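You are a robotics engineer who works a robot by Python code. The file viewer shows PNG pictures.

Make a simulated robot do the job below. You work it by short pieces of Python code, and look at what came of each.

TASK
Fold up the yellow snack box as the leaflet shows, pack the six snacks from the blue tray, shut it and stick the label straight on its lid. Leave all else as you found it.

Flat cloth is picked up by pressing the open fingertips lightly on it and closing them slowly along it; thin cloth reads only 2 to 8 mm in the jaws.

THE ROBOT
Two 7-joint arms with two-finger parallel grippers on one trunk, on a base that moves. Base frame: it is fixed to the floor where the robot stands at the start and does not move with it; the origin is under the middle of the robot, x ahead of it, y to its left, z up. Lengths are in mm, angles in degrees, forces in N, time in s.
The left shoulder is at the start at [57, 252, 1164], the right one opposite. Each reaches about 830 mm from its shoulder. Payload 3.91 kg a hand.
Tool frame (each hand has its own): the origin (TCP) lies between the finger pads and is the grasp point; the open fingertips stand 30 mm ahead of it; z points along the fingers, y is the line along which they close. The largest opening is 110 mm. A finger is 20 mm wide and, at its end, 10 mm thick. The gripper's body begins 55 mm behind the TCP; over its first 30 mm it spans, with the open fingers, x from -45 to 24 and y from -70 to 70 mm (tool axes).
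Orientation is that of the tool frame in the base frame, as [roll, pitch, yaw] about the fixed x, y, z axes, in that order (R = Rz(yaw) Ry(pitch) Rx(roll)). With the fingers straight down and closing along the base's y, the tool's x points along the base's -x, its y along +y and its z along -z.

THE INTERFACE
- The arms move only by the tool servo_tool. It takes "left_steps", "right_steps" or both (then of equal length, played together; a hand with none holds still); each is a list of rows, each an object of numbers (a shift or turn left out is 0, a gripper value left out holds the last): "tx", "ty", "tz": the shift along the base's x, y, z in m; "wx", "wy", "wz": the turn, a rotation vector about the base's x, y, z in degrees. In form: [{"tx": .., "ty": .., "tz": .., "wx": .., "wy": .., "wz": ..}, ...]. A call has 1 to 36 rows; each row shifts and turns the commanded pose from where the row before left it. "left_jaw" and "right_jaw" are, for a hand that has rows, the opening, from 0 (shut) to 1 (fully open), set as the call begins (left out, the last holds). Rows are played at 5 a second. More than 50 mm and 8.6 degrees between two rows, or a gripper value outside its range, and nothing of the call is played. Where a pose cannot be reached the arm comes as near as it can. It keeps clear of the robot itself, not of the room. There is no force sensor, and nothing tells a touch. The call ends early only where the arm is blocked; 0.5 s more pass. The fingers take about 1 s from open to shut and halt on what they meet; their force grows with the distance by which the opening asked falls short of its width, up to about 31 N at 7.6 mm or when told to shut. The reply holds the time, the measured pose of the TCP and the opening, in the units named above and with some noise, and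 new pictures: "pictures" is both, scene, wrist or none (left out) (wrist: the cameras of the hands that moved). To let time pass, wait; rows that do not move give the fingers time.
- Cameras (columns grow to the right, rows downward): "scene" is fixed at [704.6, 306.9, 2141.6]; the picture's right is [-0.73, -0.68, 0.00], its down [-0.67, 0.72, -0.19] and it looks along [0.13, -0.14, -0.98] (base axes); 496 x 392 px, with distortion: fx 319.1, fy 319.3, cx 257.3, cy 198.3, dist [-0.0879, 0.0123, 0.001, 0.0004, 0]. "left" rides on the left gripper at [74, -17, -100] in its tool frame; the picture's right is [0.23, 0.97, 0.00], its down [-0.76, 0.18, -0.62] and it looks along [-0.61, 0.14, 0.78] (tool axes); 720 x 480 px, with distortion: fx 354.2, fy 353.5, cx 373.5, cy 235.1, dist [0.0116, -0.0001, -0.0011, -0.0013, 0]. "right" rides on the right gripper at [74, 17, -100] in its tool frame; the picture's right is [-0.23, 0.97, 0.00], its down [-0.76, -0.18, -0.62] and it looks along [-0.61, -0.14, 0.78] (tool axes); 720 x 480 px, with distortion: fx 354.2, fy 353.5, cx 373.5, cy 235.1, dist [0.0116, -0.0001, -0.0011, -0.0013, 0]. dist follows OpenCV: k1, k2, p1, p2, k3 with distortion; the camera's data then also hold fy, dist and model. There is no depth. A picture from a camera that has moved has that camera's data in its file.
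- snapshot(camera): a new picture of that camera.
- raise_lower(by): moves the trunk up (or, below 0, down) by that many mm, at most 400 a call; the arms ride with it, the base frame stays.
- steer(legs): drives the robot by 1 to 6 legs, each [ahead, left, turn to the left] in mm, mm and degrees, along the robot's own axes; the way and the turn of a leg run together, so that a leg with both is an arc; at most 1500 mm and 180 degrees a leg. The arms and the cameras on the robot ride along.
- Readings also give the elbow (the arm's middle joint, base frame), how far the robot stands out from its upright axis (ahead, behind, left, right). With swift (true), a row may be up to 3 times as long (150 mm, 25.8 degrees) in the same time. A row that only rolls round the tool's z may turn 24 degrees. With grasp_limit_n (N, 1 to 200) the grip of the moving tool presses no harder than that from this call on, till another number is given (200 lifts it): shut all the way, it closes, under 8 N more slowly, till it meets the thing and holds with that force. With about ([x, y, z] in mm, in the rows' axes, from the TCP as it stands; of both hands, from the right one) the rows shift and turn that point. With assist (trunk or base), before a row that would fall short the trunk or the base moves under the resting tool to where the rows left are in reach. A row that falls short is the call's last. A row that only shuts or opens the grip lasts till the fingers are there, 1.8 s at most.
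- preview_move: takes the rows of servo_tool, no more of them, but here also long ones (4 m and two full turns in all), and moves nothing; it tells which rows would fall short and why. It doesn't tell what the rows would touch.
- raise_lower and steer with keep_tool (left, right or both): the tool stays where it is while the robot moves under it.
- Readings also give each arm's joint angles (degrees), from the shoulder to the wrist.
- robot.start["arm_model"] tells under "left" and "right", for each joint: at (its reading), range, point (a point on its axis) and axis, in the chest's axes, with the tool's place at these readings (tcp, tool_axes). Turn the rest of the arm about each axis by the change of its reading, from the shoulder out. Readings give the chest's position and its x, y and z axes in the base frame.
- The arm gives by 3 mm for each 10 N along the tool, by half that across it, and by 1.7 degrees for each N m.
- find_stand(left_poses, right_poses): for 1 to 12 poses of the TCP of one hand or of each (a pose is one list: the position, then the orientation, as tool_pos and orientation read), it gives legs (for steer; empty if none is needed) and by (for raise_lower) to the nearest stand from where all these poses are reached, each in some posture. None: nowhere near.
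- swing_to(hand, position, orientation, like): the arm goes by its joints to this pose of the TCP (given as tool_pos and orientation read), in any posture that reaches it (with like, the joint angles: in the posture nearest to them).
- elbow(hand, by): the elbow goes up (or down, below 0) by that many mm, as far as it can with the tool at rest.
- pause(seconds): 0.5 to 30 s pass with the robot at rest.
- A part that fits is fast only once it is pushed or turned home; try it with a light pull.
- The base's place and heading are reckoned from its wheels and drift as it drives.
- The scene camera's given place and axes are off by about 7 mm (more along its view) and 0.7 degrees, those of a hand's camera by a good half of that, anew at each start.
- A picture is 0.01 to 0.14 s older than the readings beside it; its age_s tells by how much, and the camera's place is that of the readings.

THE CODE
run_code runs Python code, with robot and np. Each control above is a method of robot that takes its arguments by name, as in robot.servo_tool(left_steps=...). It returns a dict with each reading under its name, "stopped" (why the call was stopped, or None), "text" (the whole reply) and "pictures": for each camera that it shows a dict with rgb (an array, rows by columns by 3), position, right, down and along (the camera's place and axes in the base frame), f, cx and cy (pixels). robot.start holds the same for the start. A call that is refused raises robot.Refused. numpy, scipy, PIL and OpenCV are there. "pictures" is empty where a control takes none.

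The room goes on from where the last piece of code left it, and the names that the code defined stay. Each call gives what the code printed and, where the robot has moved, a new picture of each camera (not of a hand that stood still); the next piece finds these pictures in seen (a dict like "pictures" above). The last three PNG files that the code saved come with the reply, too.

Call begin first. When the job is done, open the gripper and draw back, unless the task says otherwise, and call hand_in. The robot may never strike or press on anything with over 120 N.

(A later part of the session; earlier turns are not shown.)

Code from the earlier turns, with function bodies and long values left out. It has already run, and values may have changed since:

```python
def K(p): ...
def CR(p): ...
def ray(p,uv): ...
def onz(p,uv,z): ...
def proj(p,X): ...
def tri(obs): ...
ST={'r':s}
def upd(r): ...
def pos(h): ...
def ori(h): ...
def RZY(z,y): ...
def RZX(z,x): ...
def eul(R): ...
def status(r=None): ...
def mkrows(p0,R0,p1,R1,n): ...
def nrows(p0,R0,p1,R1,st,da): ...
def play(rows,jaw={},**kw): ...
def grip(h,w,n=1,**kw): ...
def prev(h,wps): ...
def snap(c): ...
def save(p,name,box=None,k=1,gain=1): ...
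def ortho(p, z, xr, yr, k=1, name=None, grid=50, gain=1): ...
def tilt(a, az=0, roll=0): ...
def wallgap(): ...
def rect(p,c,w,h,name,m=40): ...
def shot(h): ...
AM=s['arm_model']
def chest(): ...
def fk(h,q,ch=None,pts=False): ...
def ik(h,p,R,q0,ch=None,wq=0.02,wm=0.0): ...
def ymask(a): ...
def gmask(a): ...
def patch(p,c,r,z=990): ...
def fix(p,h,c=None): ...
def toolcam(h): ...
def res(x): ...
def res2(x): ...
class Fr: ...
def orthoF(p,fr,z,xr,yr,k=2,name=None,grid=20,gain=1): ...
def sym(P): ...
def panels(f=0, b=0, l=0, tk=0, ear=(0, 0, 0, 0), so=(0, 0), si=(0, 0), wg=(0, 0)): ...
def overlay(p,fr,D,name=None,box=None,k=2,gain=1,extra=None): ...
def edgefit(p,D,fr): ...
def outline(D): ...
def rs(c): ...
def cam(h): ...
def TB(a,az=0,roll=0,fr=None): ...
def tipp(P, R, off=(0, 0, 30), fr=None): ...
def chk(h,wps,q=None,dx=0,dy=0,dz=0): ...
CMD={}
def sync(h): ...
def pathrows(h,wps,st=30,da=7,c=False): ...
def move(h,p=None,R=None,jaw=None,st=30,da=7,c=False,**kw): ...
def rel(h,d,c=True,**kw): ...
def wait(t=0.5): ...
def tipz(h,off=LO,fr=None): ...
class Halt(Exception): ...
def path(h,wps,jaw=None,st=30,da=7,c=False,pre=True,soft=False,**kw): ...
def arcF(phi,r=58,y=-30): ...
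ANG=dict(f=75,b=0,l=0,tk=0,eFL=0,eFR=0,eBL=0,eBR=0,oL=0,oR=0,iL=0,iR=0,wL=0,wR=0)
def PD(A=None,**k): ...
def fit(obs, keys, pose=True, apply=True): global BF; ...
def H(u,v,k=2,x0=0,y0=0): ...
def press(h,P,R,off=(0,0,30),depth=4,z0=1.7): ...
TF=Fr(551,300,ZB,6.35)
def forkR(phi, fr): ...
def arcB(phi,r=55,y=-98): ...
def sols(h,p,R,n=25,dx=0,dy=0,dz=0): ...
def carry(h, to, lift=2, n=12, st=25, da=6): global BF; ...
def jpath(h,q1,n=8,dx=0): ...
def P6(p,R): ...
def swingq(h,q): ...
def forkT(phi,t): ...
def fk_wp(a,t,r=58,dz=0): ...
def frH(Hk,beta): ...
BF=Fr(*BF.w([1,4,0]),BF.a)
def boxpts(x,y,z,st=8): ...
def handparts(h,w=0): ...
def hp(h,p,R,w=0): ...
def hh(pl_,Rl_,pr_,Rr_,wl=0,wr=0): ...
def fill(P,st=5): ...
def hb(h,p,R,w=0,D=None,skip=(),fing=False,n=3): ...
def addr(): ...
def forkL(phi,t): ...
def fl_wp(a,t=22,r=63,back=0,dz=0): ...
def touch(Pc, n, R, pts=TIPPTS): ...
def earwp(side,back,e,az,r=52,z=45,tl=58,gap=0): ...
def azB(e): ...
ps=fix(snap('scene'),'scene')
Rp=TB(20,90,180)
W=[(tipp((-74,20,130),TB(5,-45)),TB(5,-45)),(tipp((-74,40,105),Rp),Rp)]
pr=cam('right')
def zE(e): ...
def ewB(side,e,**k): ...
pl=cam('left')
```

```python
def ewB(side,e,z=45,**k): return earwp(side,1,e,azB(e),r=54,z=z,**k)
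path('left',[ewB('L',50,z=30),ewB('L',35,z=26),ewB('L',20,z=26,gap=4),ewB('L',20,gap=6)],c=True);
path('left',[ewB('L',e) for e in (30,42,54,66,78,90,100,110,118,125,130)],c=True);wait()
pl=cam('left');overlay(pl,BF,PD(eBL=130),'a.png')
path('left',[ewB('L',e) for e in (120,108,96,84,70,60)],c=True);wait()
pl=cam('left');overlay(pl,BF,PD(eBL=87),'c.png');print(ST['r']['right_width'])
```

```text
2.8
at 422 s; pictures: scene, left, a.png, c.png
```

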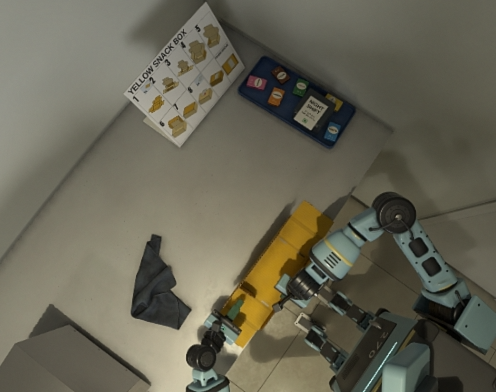

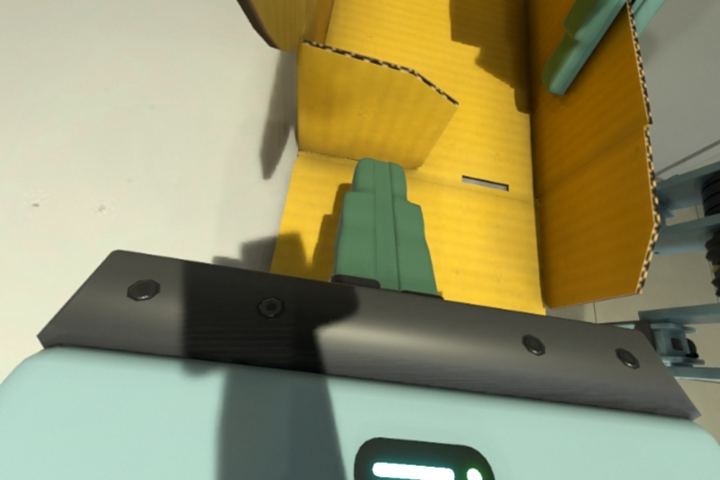

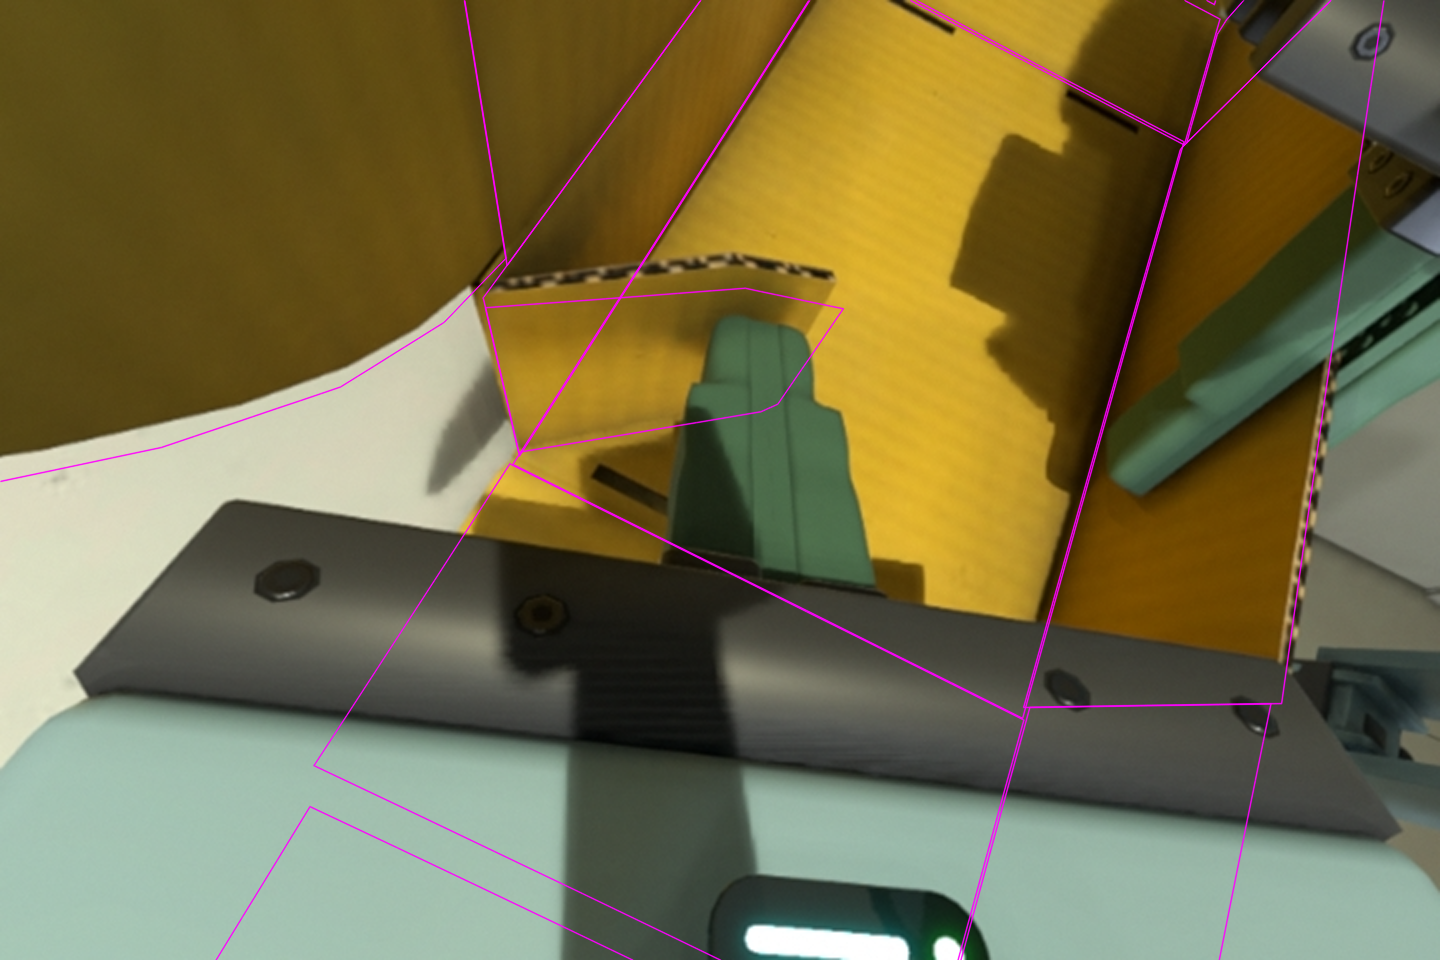

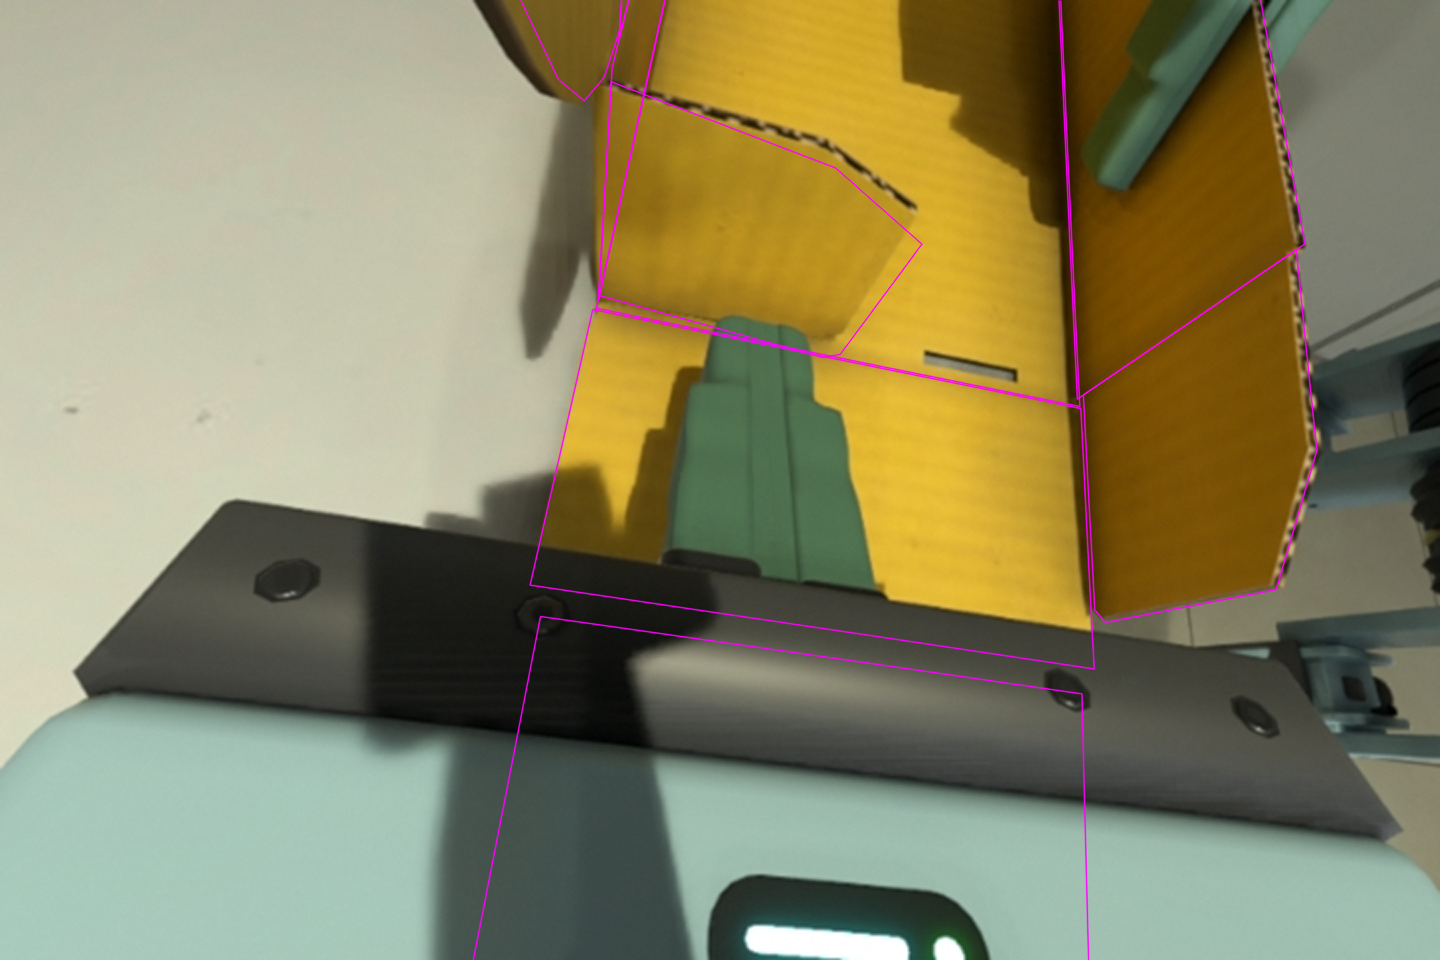

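```python
ANG.update(eBL=93,b=91.5)
def ewF(side,e,z=45,r=54,**k): return earwp(side,0,e,90,r=r,z=z,**k)
R=ewF('L',0)[1]
path('left',[(tipp((30,210,48),R),R),ewF('L',0,r=100,gap=12),ewF('L',0,gap=10)],c=True,st=20);wait();sync('left')
path('left',[ewF('L',e) for e in (0,12,24,36,48,60,72,84,96,106,114,121,126)],c=True);wait()
pl=cam('left');overlay(pl,BF,PD(eFL=130),'a.png')
path('left',[ewF('L',e) for e in (116,106,96,84,70,60)],c=True);wait()
pl=cam('left');overlay(pl,BF,PD(eFL=90),'c.png');print(ST['r']['right_width'])
```

```text
2.8
at 433 s; pictures: scene, left, a.png, c.png
```

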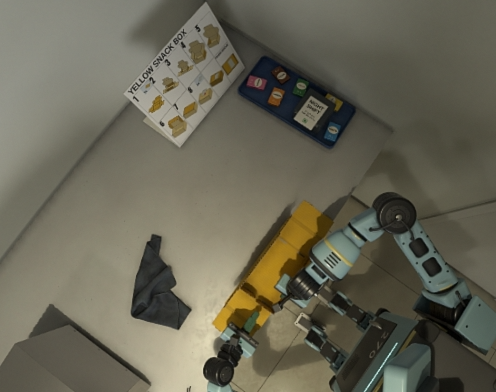

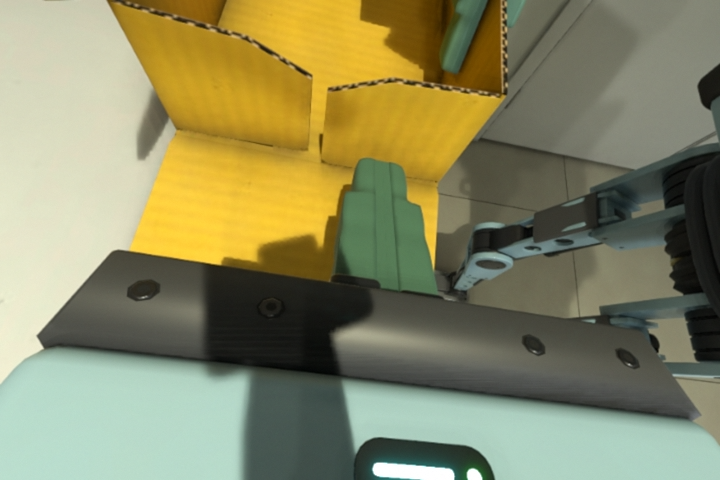

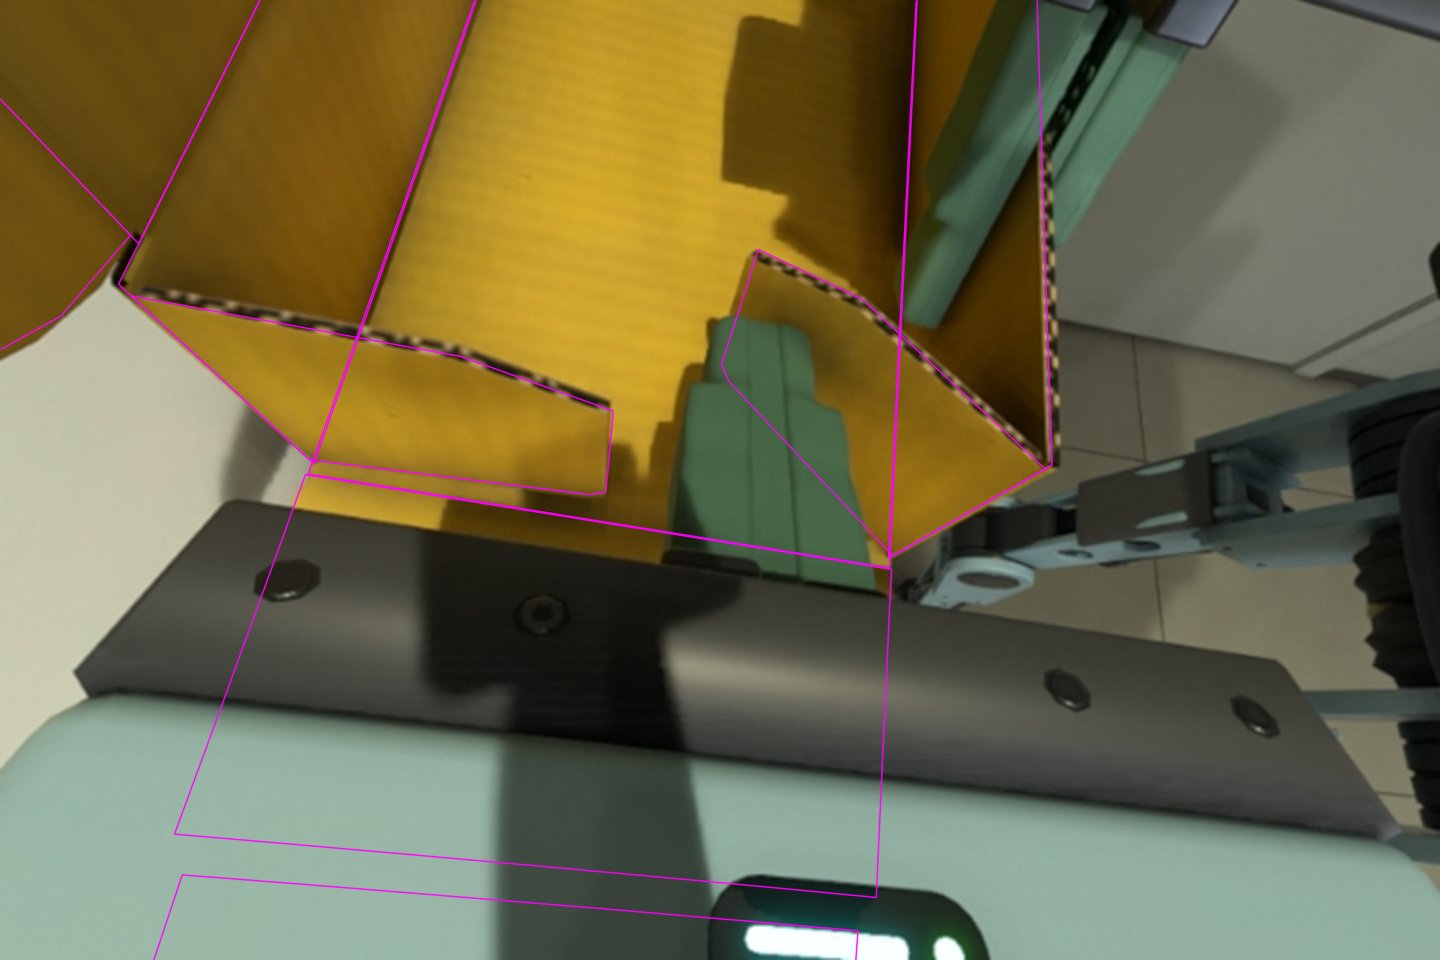

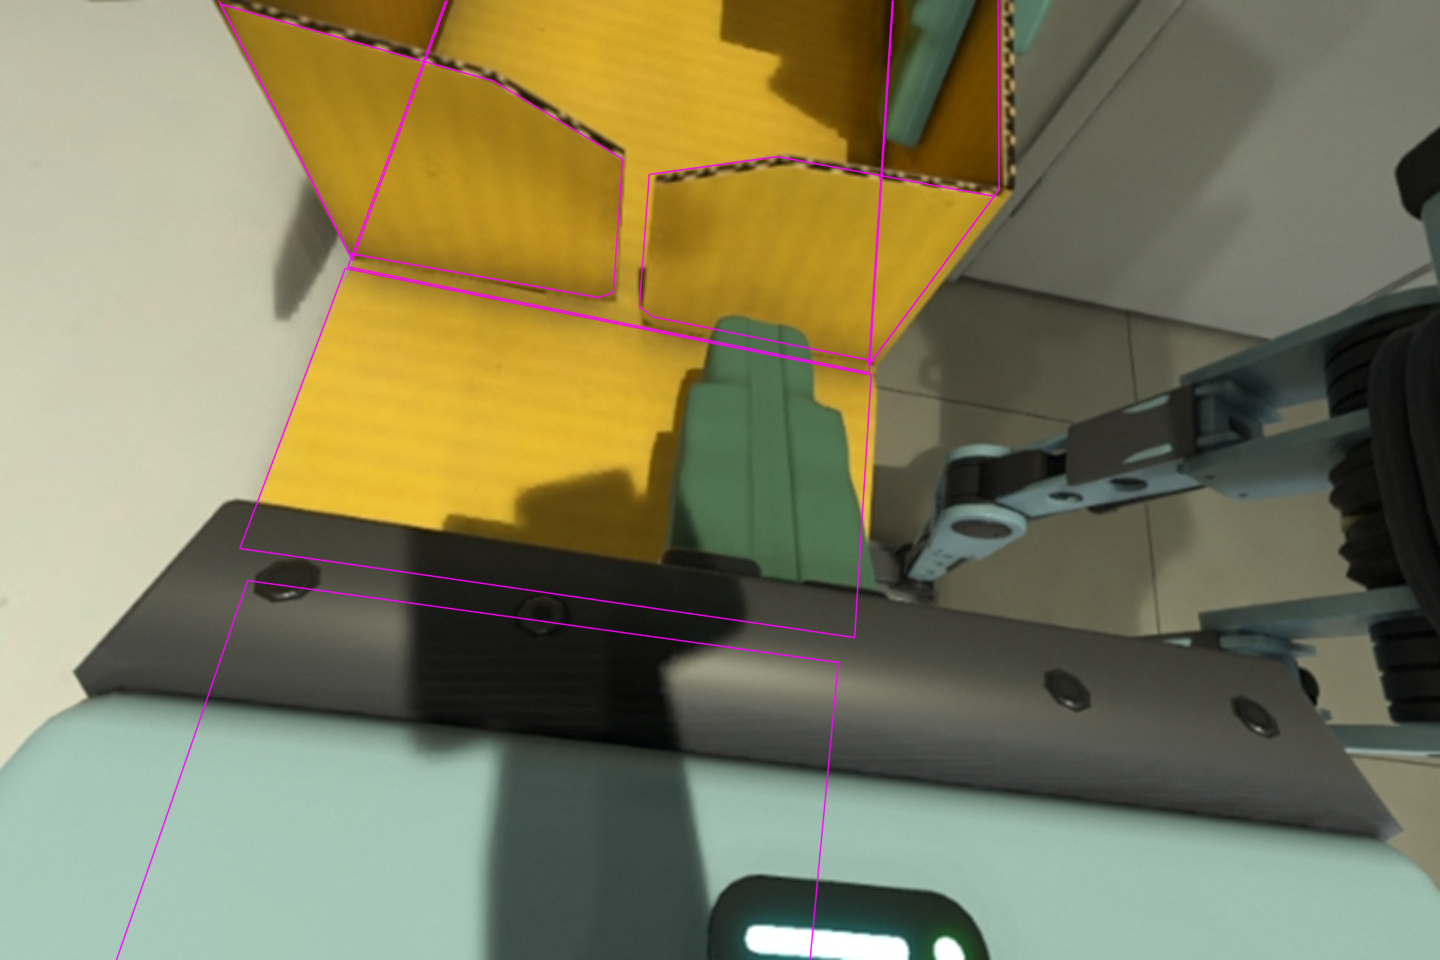

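```python
import inspect
ANG.update(eFL=89)
print(ANG)
status()
```

```text
{'f': np.float64(90.29015709356943), 'b': 91.5, 'l': 0, 'tk': 0, 'eFL': 89, 'eFR': 0, 'eBL': 93, 'eBR': 0, 'oL': 0, 'oR': 0, 'iL': 0, 'iR': 0, 'wL': 0, 'wR': 0}
left [567.9, 482.6, 1055.8] [179.9, -58.0, -83.6] w 0.0 q [64.9, 53.6, -64.7, 106.7, 116.3, -53.0, 123.6] el [303.7, 828.7, 1148.9]
right [540.4, 347.0, 1048.6] [-179.8, -20.3, 96.3] w 2.8 q [113.9, 21.4, -113.6, 109.5, -78.1, 48.7, -8.2] el [515.7, -7.4, 1334.3]
stopped None base [165.7, 306.5, 6.3] chest [148.5, 303.3, 1260.9] t 432.5
at 433 s; pictures: none, as the robot has not moved
```

```python
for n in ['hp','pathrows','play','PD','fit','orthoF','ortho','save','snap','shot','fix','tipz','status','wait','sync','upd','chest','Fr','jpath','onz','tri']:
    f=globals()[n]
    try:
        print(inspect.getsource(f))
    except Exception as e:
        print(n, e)
print(AM['left']['range'],AM['right']['range'])
s=fix(snap('scene'),'scene'); overlay(s,BF,PD(**ANG),'a.png',None,2)
l=cam('left');r=cam('right')
overlay(l,BF,PD(**ANG),'b.png',None,1.5);overlay(r,BF,PD(**ANG),'c.png',None,1.5)
```

```text
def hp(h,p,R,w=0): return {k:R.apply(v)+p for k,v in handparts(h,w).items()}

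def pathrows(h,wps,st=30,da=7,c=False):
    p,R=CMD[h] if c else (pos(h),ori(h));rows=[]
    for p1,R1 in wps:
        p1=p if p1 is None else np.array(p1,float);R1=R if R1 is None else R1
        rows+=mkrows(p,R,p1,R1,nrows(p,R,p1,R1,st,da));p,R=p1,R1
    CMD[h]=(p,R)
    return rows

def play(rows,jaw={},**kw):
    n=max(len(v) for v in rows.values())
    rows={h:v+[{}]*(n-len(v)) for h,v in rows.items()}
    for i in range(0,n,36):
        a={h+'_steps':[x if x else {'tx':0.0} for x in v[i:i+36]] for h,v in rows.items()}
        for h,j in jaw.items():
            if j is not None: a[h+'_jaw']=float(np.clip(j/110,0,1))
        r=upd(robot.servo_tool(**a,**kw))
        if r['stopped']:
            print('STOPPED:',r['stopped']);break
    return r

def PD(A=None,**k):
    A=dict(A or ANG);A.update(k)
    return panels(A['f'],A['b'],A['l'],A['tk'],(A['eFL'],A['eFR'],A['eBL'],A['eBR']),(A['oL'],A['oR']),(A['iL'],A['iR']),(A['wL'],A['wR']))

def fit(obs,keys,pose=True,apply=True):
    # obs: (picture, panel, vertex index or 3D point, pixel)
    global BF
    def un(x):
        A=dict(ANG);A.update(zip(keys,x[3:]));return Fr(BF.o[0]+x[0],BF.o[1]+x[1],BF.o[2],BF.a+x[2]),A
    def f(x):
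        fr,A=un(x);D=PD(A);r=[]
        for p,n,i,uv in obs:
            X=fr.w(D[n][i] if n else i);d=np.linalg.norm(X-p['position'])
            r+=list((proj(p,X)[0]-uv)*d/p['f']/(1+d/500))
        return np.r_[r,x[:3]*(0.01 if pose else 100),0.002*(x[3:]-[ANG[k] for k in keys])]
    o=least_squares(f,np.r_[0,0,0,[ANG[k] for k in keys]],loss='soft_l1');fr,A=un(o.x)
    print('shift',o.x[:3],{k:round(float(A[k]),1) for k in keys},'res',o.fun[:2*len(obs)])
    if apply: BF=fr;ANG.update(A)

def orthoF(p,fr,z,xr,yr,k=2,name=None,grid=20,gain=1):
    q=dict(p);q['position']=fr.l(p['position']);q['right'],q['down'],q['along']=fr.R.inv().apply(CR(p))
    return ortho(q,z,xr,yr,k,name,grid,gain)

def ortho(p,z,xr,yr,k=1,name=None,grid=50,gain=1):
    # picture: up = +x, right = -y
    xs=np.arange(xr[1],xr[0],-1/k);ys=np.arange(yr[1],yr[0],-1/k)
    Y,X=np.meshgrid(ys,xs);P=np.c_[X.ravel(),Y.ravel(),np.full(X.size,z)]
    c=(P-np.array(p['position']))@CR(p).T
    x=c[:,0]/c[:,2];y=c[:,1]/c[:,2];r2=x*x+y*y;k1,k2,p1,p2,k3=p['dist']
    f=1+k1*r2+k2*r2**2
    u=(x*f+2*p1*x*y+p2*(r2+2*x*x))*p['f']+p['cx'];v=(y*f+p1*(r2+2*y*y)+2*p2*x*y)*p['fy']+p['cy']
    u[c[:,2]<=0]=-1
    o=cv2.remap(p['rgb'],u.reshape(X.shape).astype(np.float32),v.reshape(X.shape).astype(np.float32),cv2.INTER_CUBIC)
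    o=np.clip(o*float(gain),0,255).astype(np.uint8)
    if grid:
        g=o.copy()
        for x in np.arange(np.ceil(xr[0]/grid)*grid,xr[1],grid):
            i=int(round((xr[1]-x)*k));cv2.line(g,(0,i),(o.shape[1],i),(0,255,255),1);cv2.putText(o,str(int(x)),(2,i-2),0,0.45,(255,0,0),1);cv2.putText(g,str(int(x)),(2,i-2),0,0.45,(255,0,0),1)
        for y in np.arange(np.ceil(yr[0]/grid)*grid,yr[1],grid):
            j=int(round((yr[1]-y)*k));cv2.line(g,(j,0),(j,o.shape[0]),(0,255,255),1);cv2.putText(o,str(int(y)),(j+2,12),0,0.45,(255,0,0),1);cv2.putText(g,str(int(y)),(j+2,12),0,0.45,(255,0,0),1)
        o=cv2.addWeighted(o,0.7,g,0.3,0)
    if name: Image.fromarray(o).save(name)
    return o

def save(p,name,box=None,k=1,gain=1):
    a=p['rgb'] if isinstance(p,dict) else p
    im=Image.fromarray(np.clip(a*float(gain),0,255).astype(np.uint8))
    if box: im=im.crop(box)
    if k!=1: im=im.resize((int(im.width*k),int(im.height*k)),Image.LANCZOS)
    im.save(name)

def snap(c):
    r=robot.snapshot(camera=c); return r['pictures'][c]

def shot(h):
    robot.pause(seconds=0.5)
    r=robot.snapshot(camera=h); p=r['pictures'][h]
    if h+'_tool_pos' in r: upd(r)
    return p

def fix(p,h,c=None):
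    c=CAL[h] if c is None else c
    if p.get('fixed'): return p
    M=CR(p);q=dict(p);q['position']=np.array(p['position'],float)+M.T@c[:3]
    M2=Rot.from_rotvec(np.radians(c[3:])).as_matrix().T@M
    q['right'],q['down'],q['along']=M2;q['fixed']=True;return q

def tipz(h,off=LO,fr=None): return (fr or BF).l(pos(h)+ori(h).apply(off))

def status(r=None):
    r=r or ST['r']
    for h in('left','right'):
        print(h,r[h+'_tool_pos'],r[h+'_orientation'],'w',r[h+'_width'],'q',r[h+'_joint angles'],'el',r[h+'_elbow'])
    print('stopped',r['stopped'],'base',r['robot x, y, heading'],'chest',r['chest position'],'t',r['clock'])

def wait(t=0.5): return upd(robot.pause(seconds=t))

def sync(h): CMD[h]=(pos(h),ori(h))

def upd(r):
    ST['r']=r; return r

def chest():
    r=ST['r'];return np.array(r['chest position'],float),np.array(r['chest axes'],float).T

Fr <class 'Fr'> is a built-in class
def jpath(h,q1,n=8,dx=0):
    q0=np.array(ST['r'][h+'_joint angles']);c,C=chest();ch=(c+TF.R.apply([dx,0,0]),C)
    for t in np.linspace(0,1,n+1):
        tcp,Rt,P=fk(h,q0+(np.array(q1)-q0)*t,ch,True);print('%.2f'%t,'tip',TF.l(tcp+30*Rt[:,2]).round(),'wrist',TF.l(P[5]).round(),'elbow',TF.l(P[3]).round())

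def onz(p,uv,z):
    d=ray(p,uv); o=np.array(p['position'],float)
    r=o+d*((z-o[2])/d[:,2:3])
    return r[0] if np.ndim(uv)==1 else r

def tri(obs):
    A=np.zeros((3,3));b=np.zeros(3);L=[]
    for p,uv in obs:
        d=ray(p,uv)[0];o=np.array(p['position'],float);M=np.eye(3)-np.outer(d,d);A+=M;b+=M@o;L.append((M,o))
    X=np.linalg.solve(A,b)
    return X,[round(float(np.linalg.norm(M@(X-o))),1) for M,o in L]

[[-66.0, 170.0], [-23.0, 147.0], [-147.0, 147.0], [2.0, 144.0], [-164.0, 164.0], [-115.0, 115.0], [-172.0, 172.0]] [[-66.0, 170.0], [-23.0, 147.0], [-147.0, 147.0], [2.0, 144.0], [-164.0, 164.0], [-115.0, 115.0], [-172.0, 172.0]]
at 434 s; pictures: scene, a.png, b.png, c.png
```

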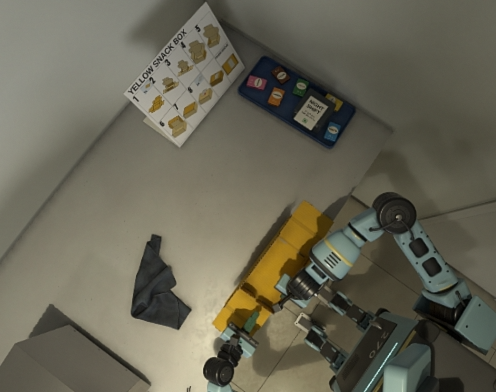

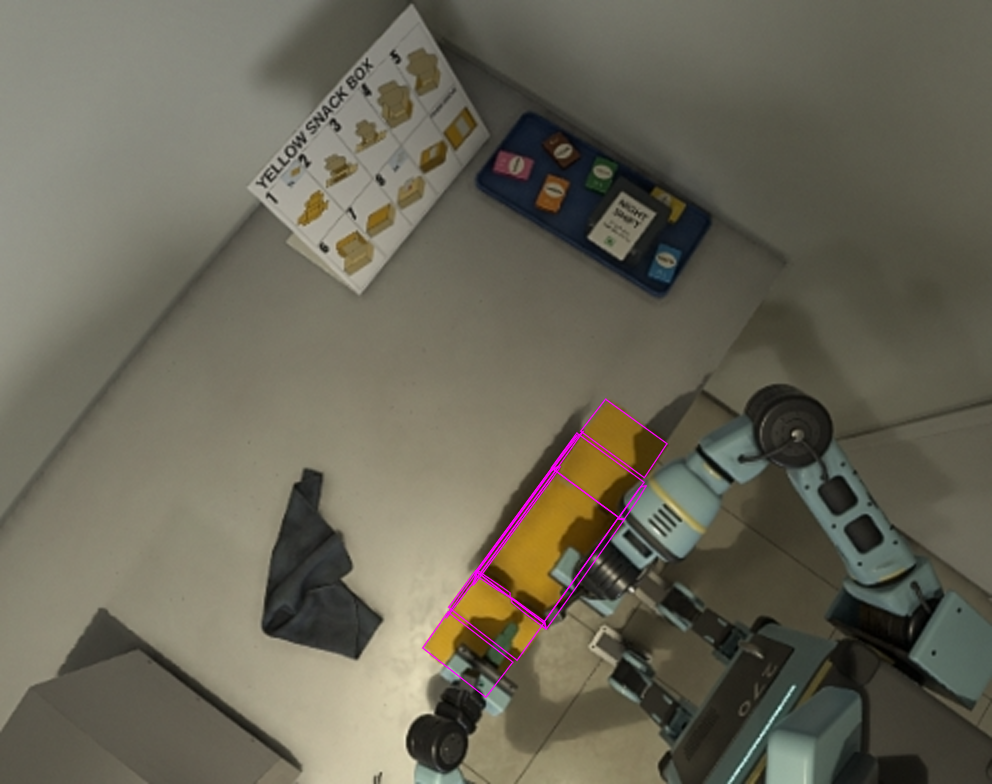

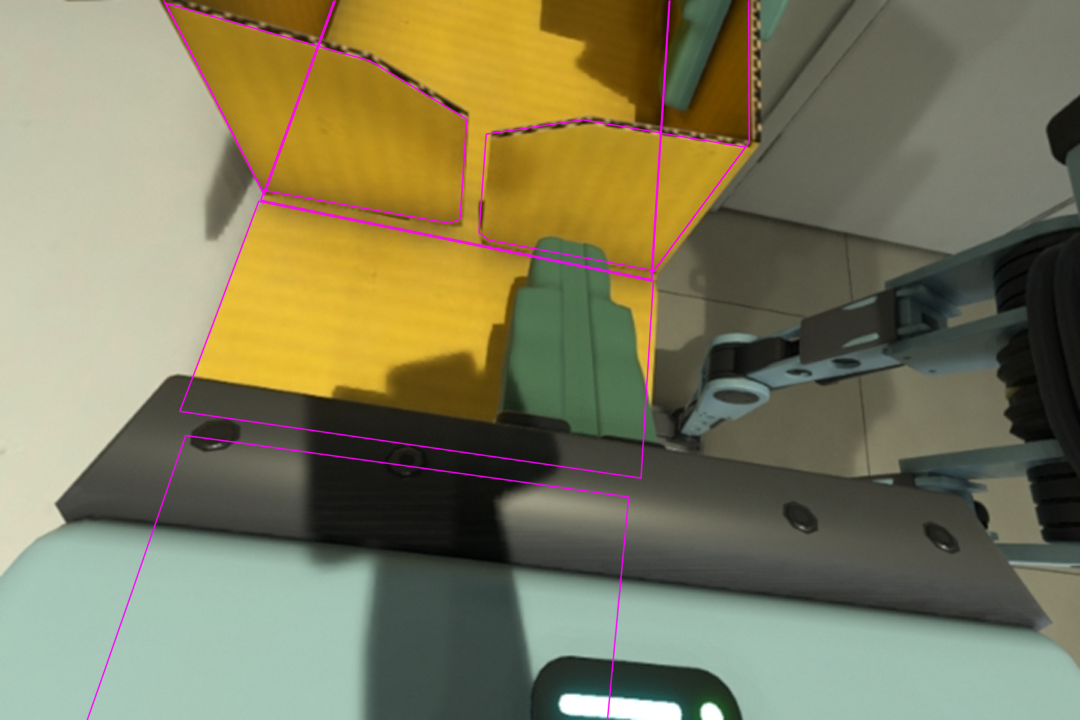

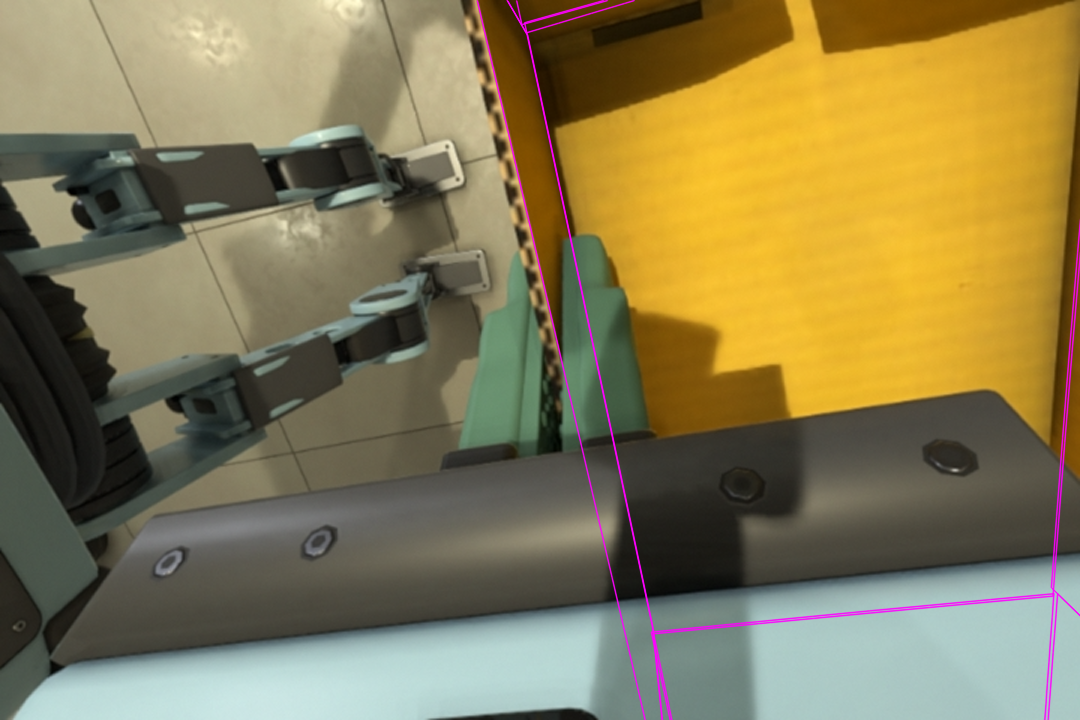

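```python
qL=np.array(ST['r']['left_joint angles']);qR=np.array(ST['r']['right_joint angles'])
mir=lambda q: np.array(q)*[1,1,-1,1,-1,1,-1]
print(AM['left']['axis'],AM['right']['axis'])
RpL=TB(20,-90,180)
pL=tipp((-75.5,-48,28),RpL)
for dy in (0,-40,-78):
    print('dy',dy)
    chk('left',[(pL,RpL)],q=qR,dy=dy)
    chk('right',[ewB('R',e) for e in (0,60,126)]+[ewF('R',e) for e in (0,60,126)],q=qL,dy=dy)
```

```text
[[0.0, -1.0, 0.0], [0.7189, 0.0, 0.6951], [0.1093, -0.9876, -0.1131], [0.7605, 0.1563, -0.6302], [-0.5778, 0.6058, -0.547], [-0.5734, -0.7782, -0.2562], [-0.4079, 0.0, 0.913]] [[0.0, -1.0, 0.0], [0.5422, 0.0, -0.8403], [0.8265, -0.1802, 0.5333], [-0.5629, -0.2561, 0.7859], [0.1307, 0.9112, 0.3906], [-0.8727, 0.2927, -0.3908], [0.4087, -0.0001, -0.9127]]
dy 0
l [100.  12. -97. 100. -89.  63.  -3.] err 0.0 0.0 elbow [ 465.  633. 1264.] wrist [ 541.  336. 1227.]
r [ 68.  40. -52.  65. 119. -82. 102.] err 0.0 0.0 elbow [ 459. -114. 1139.] wrist [ 753.  -20. 1154.]
r [ 58.  48. -47.  87. 116. -73. 113.] err 0.0 0.0 elbow [ 417. -154. 1120.] wrist [ 688.   -9. 1154.]
r [ 56.  51. -52. 105.  99. -49. 141.] err 0.1 0.0 elbow [ 404. -166. 1118.] wrist [ 620.   52. 1154.]
r [ 38.  65. -36. 113. 119. -64. 116.] err 0.0 0.0 elbow [ 328. -227. 1136.] wrist [ 573.  -41. 1154.]
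r [ 48.  55. -41. 103. 115. -68. 118.] err 0.0 0.0 elbow [ 373. -190. 1115.] wrist [ 624.  -16. 1154.]
r [ 53.  50. -48. 104. 110. -63. 124.] err 0.0 0.0 elbow [ 400. -163. 1108.] wrist [ 625.   44. 1154.]
dy -40
l [100.  19. -97. 105. -89.  63.  -4.] err 0.0 0.0 elbow [ 458.  631. 1264.] wrist [ 541.  336. 1227.]
r [ 68.  38. -53.  68. 117. -78. 106.] err 0.0 0.0 elbow [ 469. -140. 1134.] wrist [ 753.  -20. 1154.]
r [ 59.  45. -49.  89. 113. -69. 117.] err 0.0 0.0 elbow [ 433. -178. 1115.] wrist [ 688.   -9. 1154.]
r [ 52.  42. -46. 106.  88. -54. 148.] err 0.1 0.0 elbow [ 417. -171. 1085.] wrist [ 620.   52. 1154.]
r [ 41.  60. -39. 116. 113. -61. 123.] err 0.0 0.0 elbow [ 349. -250. 1119.] wrist [ 573.  -41. 1154.]
r [ 51.  52. -45. 105. 111. -65. 123.] err 0.0 0.0 elbow [ 392. -215. 1110.] wrist [ 624.  -16. 1154.]
r [ 56.  46. -52. 105. 106. -60. 129.] err 0.0 0.0 elbow [ 422. -184. 1107.] wrist [ 625.   44. 1154.]
dy -78
l [ 99.  25. -97. 110. -89.  64.  -6.] err 0.0 0.0 elbow [ 448.  628. 1262.] wrist [ 541.  336. 1227.]
r [ 68.  35. -54.  70. 115. -75. 109.] err 0.0 0.0 elbow [ 480. -162. 1129.] wrist [ 753.  -20. 1154.]
r [ 61.  41. -52.  90. 110. -66. 121.] err 0.0 0.0 elbow [ 448. -199. 1112.] wrist [ 688.   -9. 1154.]
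r [ 46.  31. -37. 106.  77. -64. 151.] err 0.1 0.0 elbow [ 421. -155. 1040.] wrist [ 620.   52. 1154.]
r [ 41.  54. -39. 118. 105. -62. 130.] err 0.1 0.0 elbow [ 368. -264. 1095.] wrist [ 573.  -41. 1154.]
r [ 52.  48. -48. 106. 107. -62. 128.] err 0.0 0.0 elbow [ 412. -233. 1102.] wrist [ 624.  -16. 1154.]
r [ 59.  42. -56. 105. 102. -57. 134.] err 0.0 0.0 elbow [ 442. -200. 1103.] wrist [ 625.   44. 1154.]
at 434 s; pictures: none, as the robot has not moved
```

```python
Rp=TB(20,90,180)
WR=[(tipp((-75.5,48,110),Rp),Rp),(tipp((-75.5,-60,130),Rp),Rp),(tipp((-50,-140,120),TB(40,90,180)),TB(40,90,180)),(tipp((0,-170,110),TB(58,93,180)),TB(58,93,180)),
    earwp('R',1,0,93,r=100,gap=10,z=110)]
q=chk('right',WR)
q=chk('right',[ewB('R',e) for e in (0,60,126)]+[ewF('R',e) for e in (0,60,126)],q=q)
for p,R in WR: print(hb('right',p,R,16,fing=True))
WL=[(pos('left')+BF.R.apply([0,10,70]),ori('left')),(tipp((-75.5,60,130),TB(40,-90,180)),TB(40,-90,180)),(tipp((-75.5,-48,110),RpL),RpL),(pL,RpL)]
chk('left',WL)
for p,R in WL: print(hb('left',p,R,16,fing=True))
for e in (0,60,100,126): print(e,hh(pL,RpL,*ewB('R',e),3,0),hh(pL,RpL,*ewF('R',e),3,0),hb('right',*ewB('R',e),0,PD(eBR=e)),hb('right',*ewF('R',e),0,PD(eFR=e,eBR=90)))
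```

```text
r [109.  25. -94. 109. -78.  68.  -7.] err 0.0 0.0 elbow [ 515.  -25. 1317.] wrist [ 548.  282. 1309.]
r [108.  43. -89. 116. -74.  75. -17.] err 0.0 0.0 elbow [ 476. -121. 1304.] wrist [ 559.  175. 1329.]
r [ 92.  62. -78. 112. -64.  67. -44.] err 0.0 0.0 elbow [ 406. -204. 1244.] wrist [ 601.   32. 1281.]
r [ 79.  60. -70.  93. -46.  68. -71.] err 0.0 0.0 elbow [ 407. -199. 1206.] wrist [ 669.  -35. 1219.]
r [ 87.  46. -77.  59. -42.  83. -84.] err 0.1 0.0 elbow [ 467. -136. 1218.] wrist [ 768.  -65. 1219.]
r [ 80.  44. -76.  65. -44.  73. -85.] err 0.0 0.0 elbow [ 465. -128. 1184.] wrist [ 753.  -20. 1154.]
r [ 74.  54. -72.  87. -49.  62. -75.] err 0.0 0.0 elbow [ 427. -172. 1176.] wrist [ 688.   -9. 1154.]
r [ 70.  55. -71. 105. -72.  40. -42.] err 0.0 0.0 elbow [ 416. -179. 1165.] wrist [ 620.   52. 1154.]
r [ 58.  72. -62. 113. -51.  55. -71.] err 0.0 0.0 elbow [ 339. -238. 1186.] wrist [ 573.  -41. 1154.]
r [ 63.  62. -63. 103. -54.  59. -69.] err 0.0 0.0 elbow [ 382. -207. 1167.] wrist [ 625.  -16. 1154.]
r [ 66.  55. -65. 104. -61.  54. -60.] err 0.0 0.0 elbow [ 411. -179. 1154.] wrist [ 625.   44. 1154.]
[(31, 'fing', 'f'), (67, 'fing', 'eFL'), (73, 'body', 't')]
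[(51, 'fing', 'f'), (67, 'fing', 'eFR'), (72, 'body', 't')]
[(43, 'fing', 'eFR'), (50, 'body', 'wR'), (53, 'fing', 'f')]
[(47, 'fing', 'wR'), (54, 'body', 'wR'), (65, 'fing', 'eBR')]
[(42, 'fing', 'wR'), (57, 'fing', 'eBR'), (100, 'body', 'wR')]
l [ 69.  55. -58. 109. 118. -59. 131.] err 0.0 0.0 elbow [ 305.  833. 1169.] wrist [ 549.  653. 1226.]
l [ 97.  42. -82. 117. 103. -58. 163.] err 0.1 0.0 elbow [ 385.  784. 1255.] wrist [ 522.  510. 1291.]
l [ 122.   10. -108.   99.  115.  -54.  171.] err 0.2 0.1 elbow [ 443.  619. 1384.] wrist [ 542.  336. 1309.]
l [ 120.    5. -120.  100.  113.  -41.  171.] err 0.2 0.1 elbow [ 453.  596. 1369.] wrist [ 542.  336. 1227.]
[(53, 'body', 'wL'), (61, 'fing', 'eFL'), (63, 'fing', 'f')]
[(48, 'fing', 'f'), (66, 'fing', 'eFL'), (74, 'body', 'l')]
[(31, 'fing', 'f'), (67, 'fing', 'eFR'), (73, 'body', 't')]
[(6, 'fing', 'f'), (17, 'body', 'f'), (25, 'fing', 'base')]
0 (149, 'cam', 'body') (105, 'fing', 'fing') [(41, 'cam', 'wR'), (53, 'body', 'iR'), (61, 'body', 'wR')] [(53, 'body', 'iR'), (65, 'body', 'eFR'), (87, 'body', 'oR')]
60 (108, 'cam', 'cam') (89, 'fing', 'fing') [(21, 'cam', 'wR'), (44, 'body', 'wR'), (53, 'body', 'iR')] [(53, 'body', 'iR'), (55, 'body', 'wR'), (63, 'cam', 'wR')]
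100 (65, 'cam', 'cam') (56, 'cam', 'cam') [(13, 'body', 'eFR'), (17, 'cam', 'wR'), (21, 'body', 'wR')] [(24, 'body', 'wR'), (47, 'cam', 'wR'), (53, 'body', 'iR')]
126 (49, 'cam', 'cam') (34, 'cam', 'cam') [(6, 'body', 'eFR'), (8, 'body', 'wR'), (18, 'cam', 'wR')] [(26, 'body', 'wR'), (48, 'body', 'f'), (50, 'body', 'eFR')]
at 434 s; pictures: none, as the robot has not moved
```

```python
RpL=TB(20,-90,0);pL=tipp((-75.5,-48,28),RpL)
for rr in (90,270):
    print(rr)
    WL=[(pos('left')+BF.R.apply([0,10,90]),ori('left'))]+[(tipp((-80,170,150),R),R) for R in (TB(50,-90,(180+rr)/2),TB(45,-90,rr),TB(40,-90,rr+(rr-180)/2),TB(35,-90,0))]+[(tipp((-75.5,60,130),TB(30,-90,0)),TB(30,-90,0)),(tipp((-75.5,-48,110),RpL),RpL),(pL,RpL)]
    chk('left',WL)
    for p,R in WL: print(hb('left',p,R,16,fing=True,n=2))
for e in (0,60,100,126): print(e,hh(pL,RpL,*ewB('R',e),3,0),hh(pL,RpL,*ewF('R',e),3,0))
print(hb('left',pL,RpL,3))
```

```text
90
l [ 72.  55. -59. 109. 119. -60. 133.] err 0.0 0.0 elbow [ 308.  834. 1180.] wrist [ 549.  653. 1246.]
l [ 122.   62. -114.  120.  137.  -45.  171.] err 0.2 0.1 elbow [ 278.  854. 1321.] wrist [ 503.  645. 1284.]
l [ 139.   56. -146.  118.  163.  -36.  171.] err 50.5 16.0 elbow [ 277.  839. 1373.] wrist [ 502.  675. 1239.]
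l [ 120.   78. -146.  139.  163.   -1.  171.] err 142.8 43.5 elbow [ 194.  886. 1268.] wrist [ 361.  669. 1125.]
l [ 109.   96. -146.  143.  163.    6.  171.] err 214.4 65.1 elbow [  90.  885. 1230.] wrist [ 283.  692. 1087.]
l [ 17. -22. -31. 132. 163. 114. 117.] err 96.3 33.2 elbow [229. 426. 964.] wrist [ 407.  395. 1214.]
l [ 22. -22. -41. 120. 163. 114. 128.] err 91.6 28.6 elbow [252. 424. 972.] wrist [ 421.  320. 1208.]
l [ 18. -22. -39. 116. 163. 114. 124.] err 67.5 22.6 elbow [233. 423. 966.] wrist [ 437.  318. 1173.]
[(54, 'body', 'wL'), (75, 'fing', 'eFL')]
[(93, 'fing', 'f'), (94, 'fing', 'eFL')]
[(94, 'fing', 'f'), (96, 'fing', 'eFL')]
[(95, 'fing', 'f'), (97, 'fing', 'eFL')]
[(94, 'body', 'wL'), (95, 'fing', 'f')]
[(50, 'fing', 'f'), (67, 'fing', 'eFL')]
[(31, 'fing', 'f'), (67, 'fing', 'eFR')]
[(6, 'fing', 'f'), (24, 'body', 'f')]
270
l [ 72.  55. -59. 109. 119. -60. 133.] err 0.0 0.0 elbow [ 308.  834. 1180.] wrist [ 549.  653. 1246.]
l [ 72.  59. -53. 120. 113. -67.  99.] err 0.0 0.0 elbow [ 289.  847. 1189.] wrist [ 503.  645. 1284.]
l [ 75.  57. -55. 120. 110. -71.  58.] err 0.0 0.0 elbow [ 302.  842. 1196.] wrist [ 504.  632. 1298.]
l [ 81.  56. -60. 120. 109. -73.  16.] err 0.0 0.0 elbow [ 313.  839. 1213.] wrist [ 506.  618. 1311.]
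l [ 88.  55. -66. 119. 108. -75. -26.] err 0.0 0.0 elbow [ 323.  834. 1233.] wrist [ 507.  603. 1323.]
l [ 95.  36. -77. 115.  99. -72. -11.] err 0.0 0.0 elbow [ 407.  757. 1251.] wrist [ 526.  478. 1313.]
l [102.  12. -86.  99.  96. -74.  -3.] err 0.0 0.0 elbow [ 464.  634. 1284.] wrist [ 541.  336. 1309.]
l [ 93.  13. -89. 100.  86. -70.  -3.] err 0.0 0.0 elbow [ 464.  635. 1228.] wrist [ 541.  336. 1227.]
[(54, 'body', 'wL'), (75, 'fing', 'eFL')]
[(93, 'fing', 'f'), (95, 'fing', 'eFL')]
[(94, 'fing', 'f'), (96, 'fing', 'eFL')]
[(95, 'fing', 'f'), (96, 'fing', 'eFL')]
[(94, 'body', 'wL'), (95, 'fing', 'f')]
[(50, 'fing', 'f'), (67, 'fing', 'eFL')]
[(31, 'fing', 'f'), (67, 'fing', 'eFR')]
[(6, 'fing', 'f'), (24, 'body', 'f')]
0 (157, 'body', 'fing') (105, 'fing', 'fing')
60 (120, 'fing', 'fing') (89, 'fing', 'fing')
100 (84, 'fing', 'fing') (60, 'fing', 'fing')
126 (62, 'body', 'body') (38, 'fing', 'fing')
[(24, 'body', 'f'), (28, 'cam', 'f'), (37, 'cam', 'eFL')]
at 434 s; pictures: none, as the robot has not moved
```

```python
grip('right',16);wait();sync('right')
WR[0]=(tipp((-75.5,48-82*np.tan(np.radians(20)),110),Rp),Rp)
path('right',WR[:3],st=40,da=8);print(wallgap())
path('right',WR[3:],jaw=0,st=40,da=8);print(wallgap())
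path('left',WL[:5],jaw=16,st=40,da=8)
path('left',WL[5:7],st=40,da=8)
status()
l=cam('left');overlay(l,BF,PD(),'b.png',None,1.5)
```

```text
208
267
left [552.6, 271.0, 1133.1] [-179.7, 19.9, 96.5] w 16.2 q [89.0, 9.1, -70.1, 98.7, 84.6, -89.7, -2.8] el [468.2, 614.6, 1213.1]
right [745.1, 90.5, 1118.6] [179.8, -57.8, 99.8] w 0.0 q [96.8, 46.4, -94.9, 58.7, -29.4, 79.4, -90.0] el [471.3, -136.1, 1248.2]
stopped None base [165.7, 306.4, 6.3] chest [151.5, 302.5, 1259.2] t 446.5
at 447 s; pictures: scene, right, left, b.png
```

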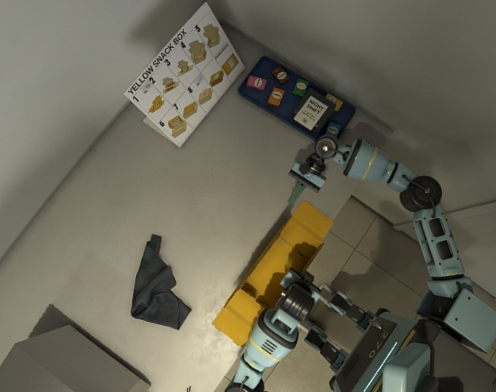

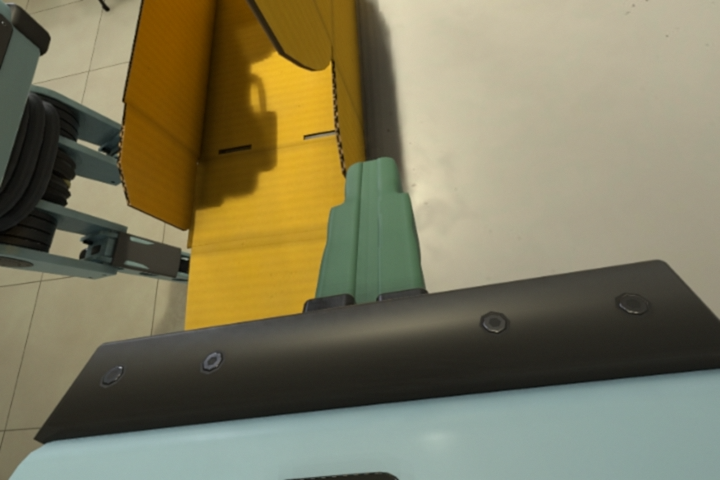

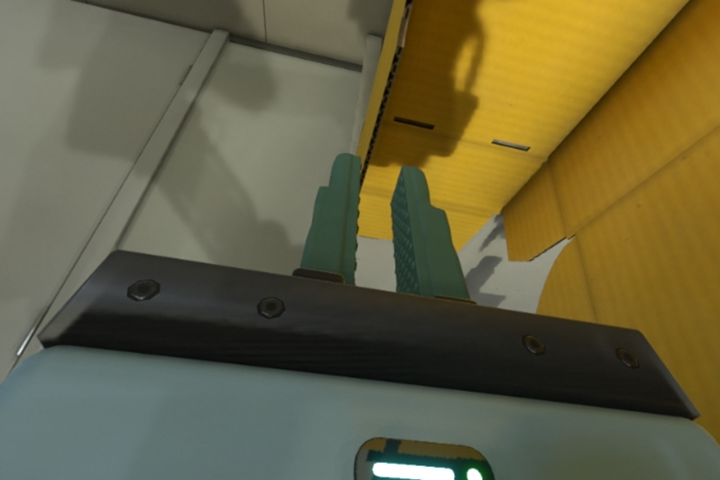

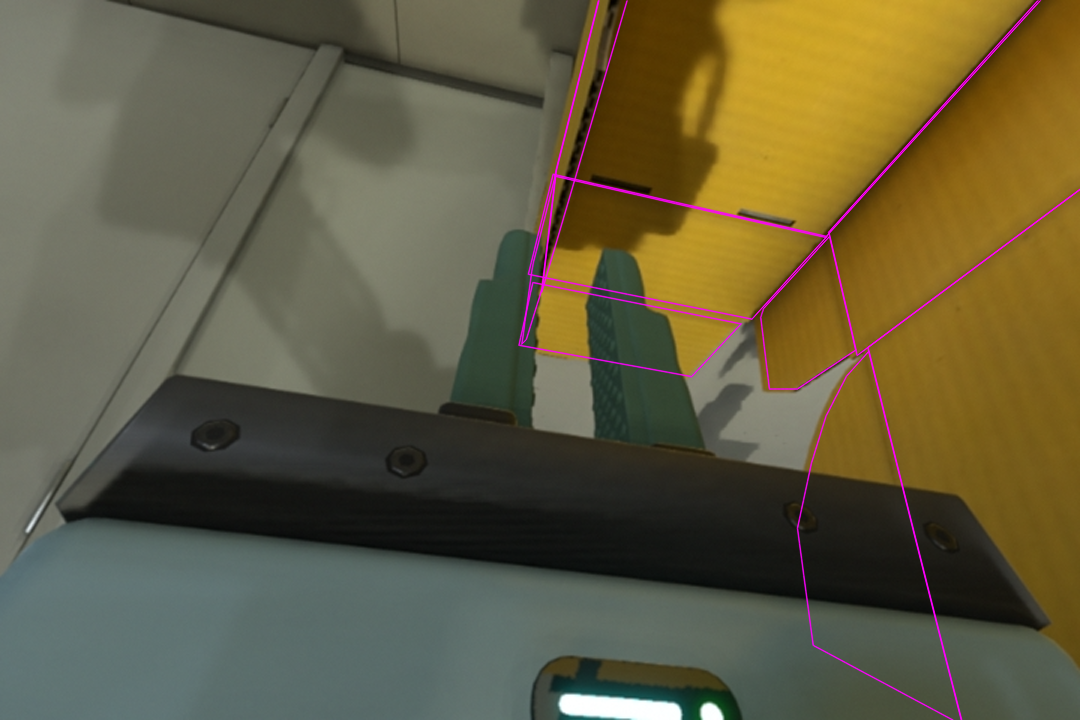

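```python
move('left',pL,RpL,st=20);grip('left',0);wait();print(ST['r']['left_width']);sync('left')
path('right',[earwp('R',1,0,93,r=100,gap=10),ewB('R',0,gap=10)],st=25)
path('right',[ewB('R',e) for e in range(0,61,6)],c=True,st=10)
wait();r=cam('right');overlay(r,BF,PD(eBR=60),'a.png',None,1.5);print(pos('right')-CMD['right'][0],wallgap())
l=cam('left');overlay(l,BF,PD(eBR=60),'b.png',None,1.5)
```

```text
2.5
[-0.4  1.1 -1. ] 236
at 455 s; pictures: scene, right, left, a.png, b.png
```

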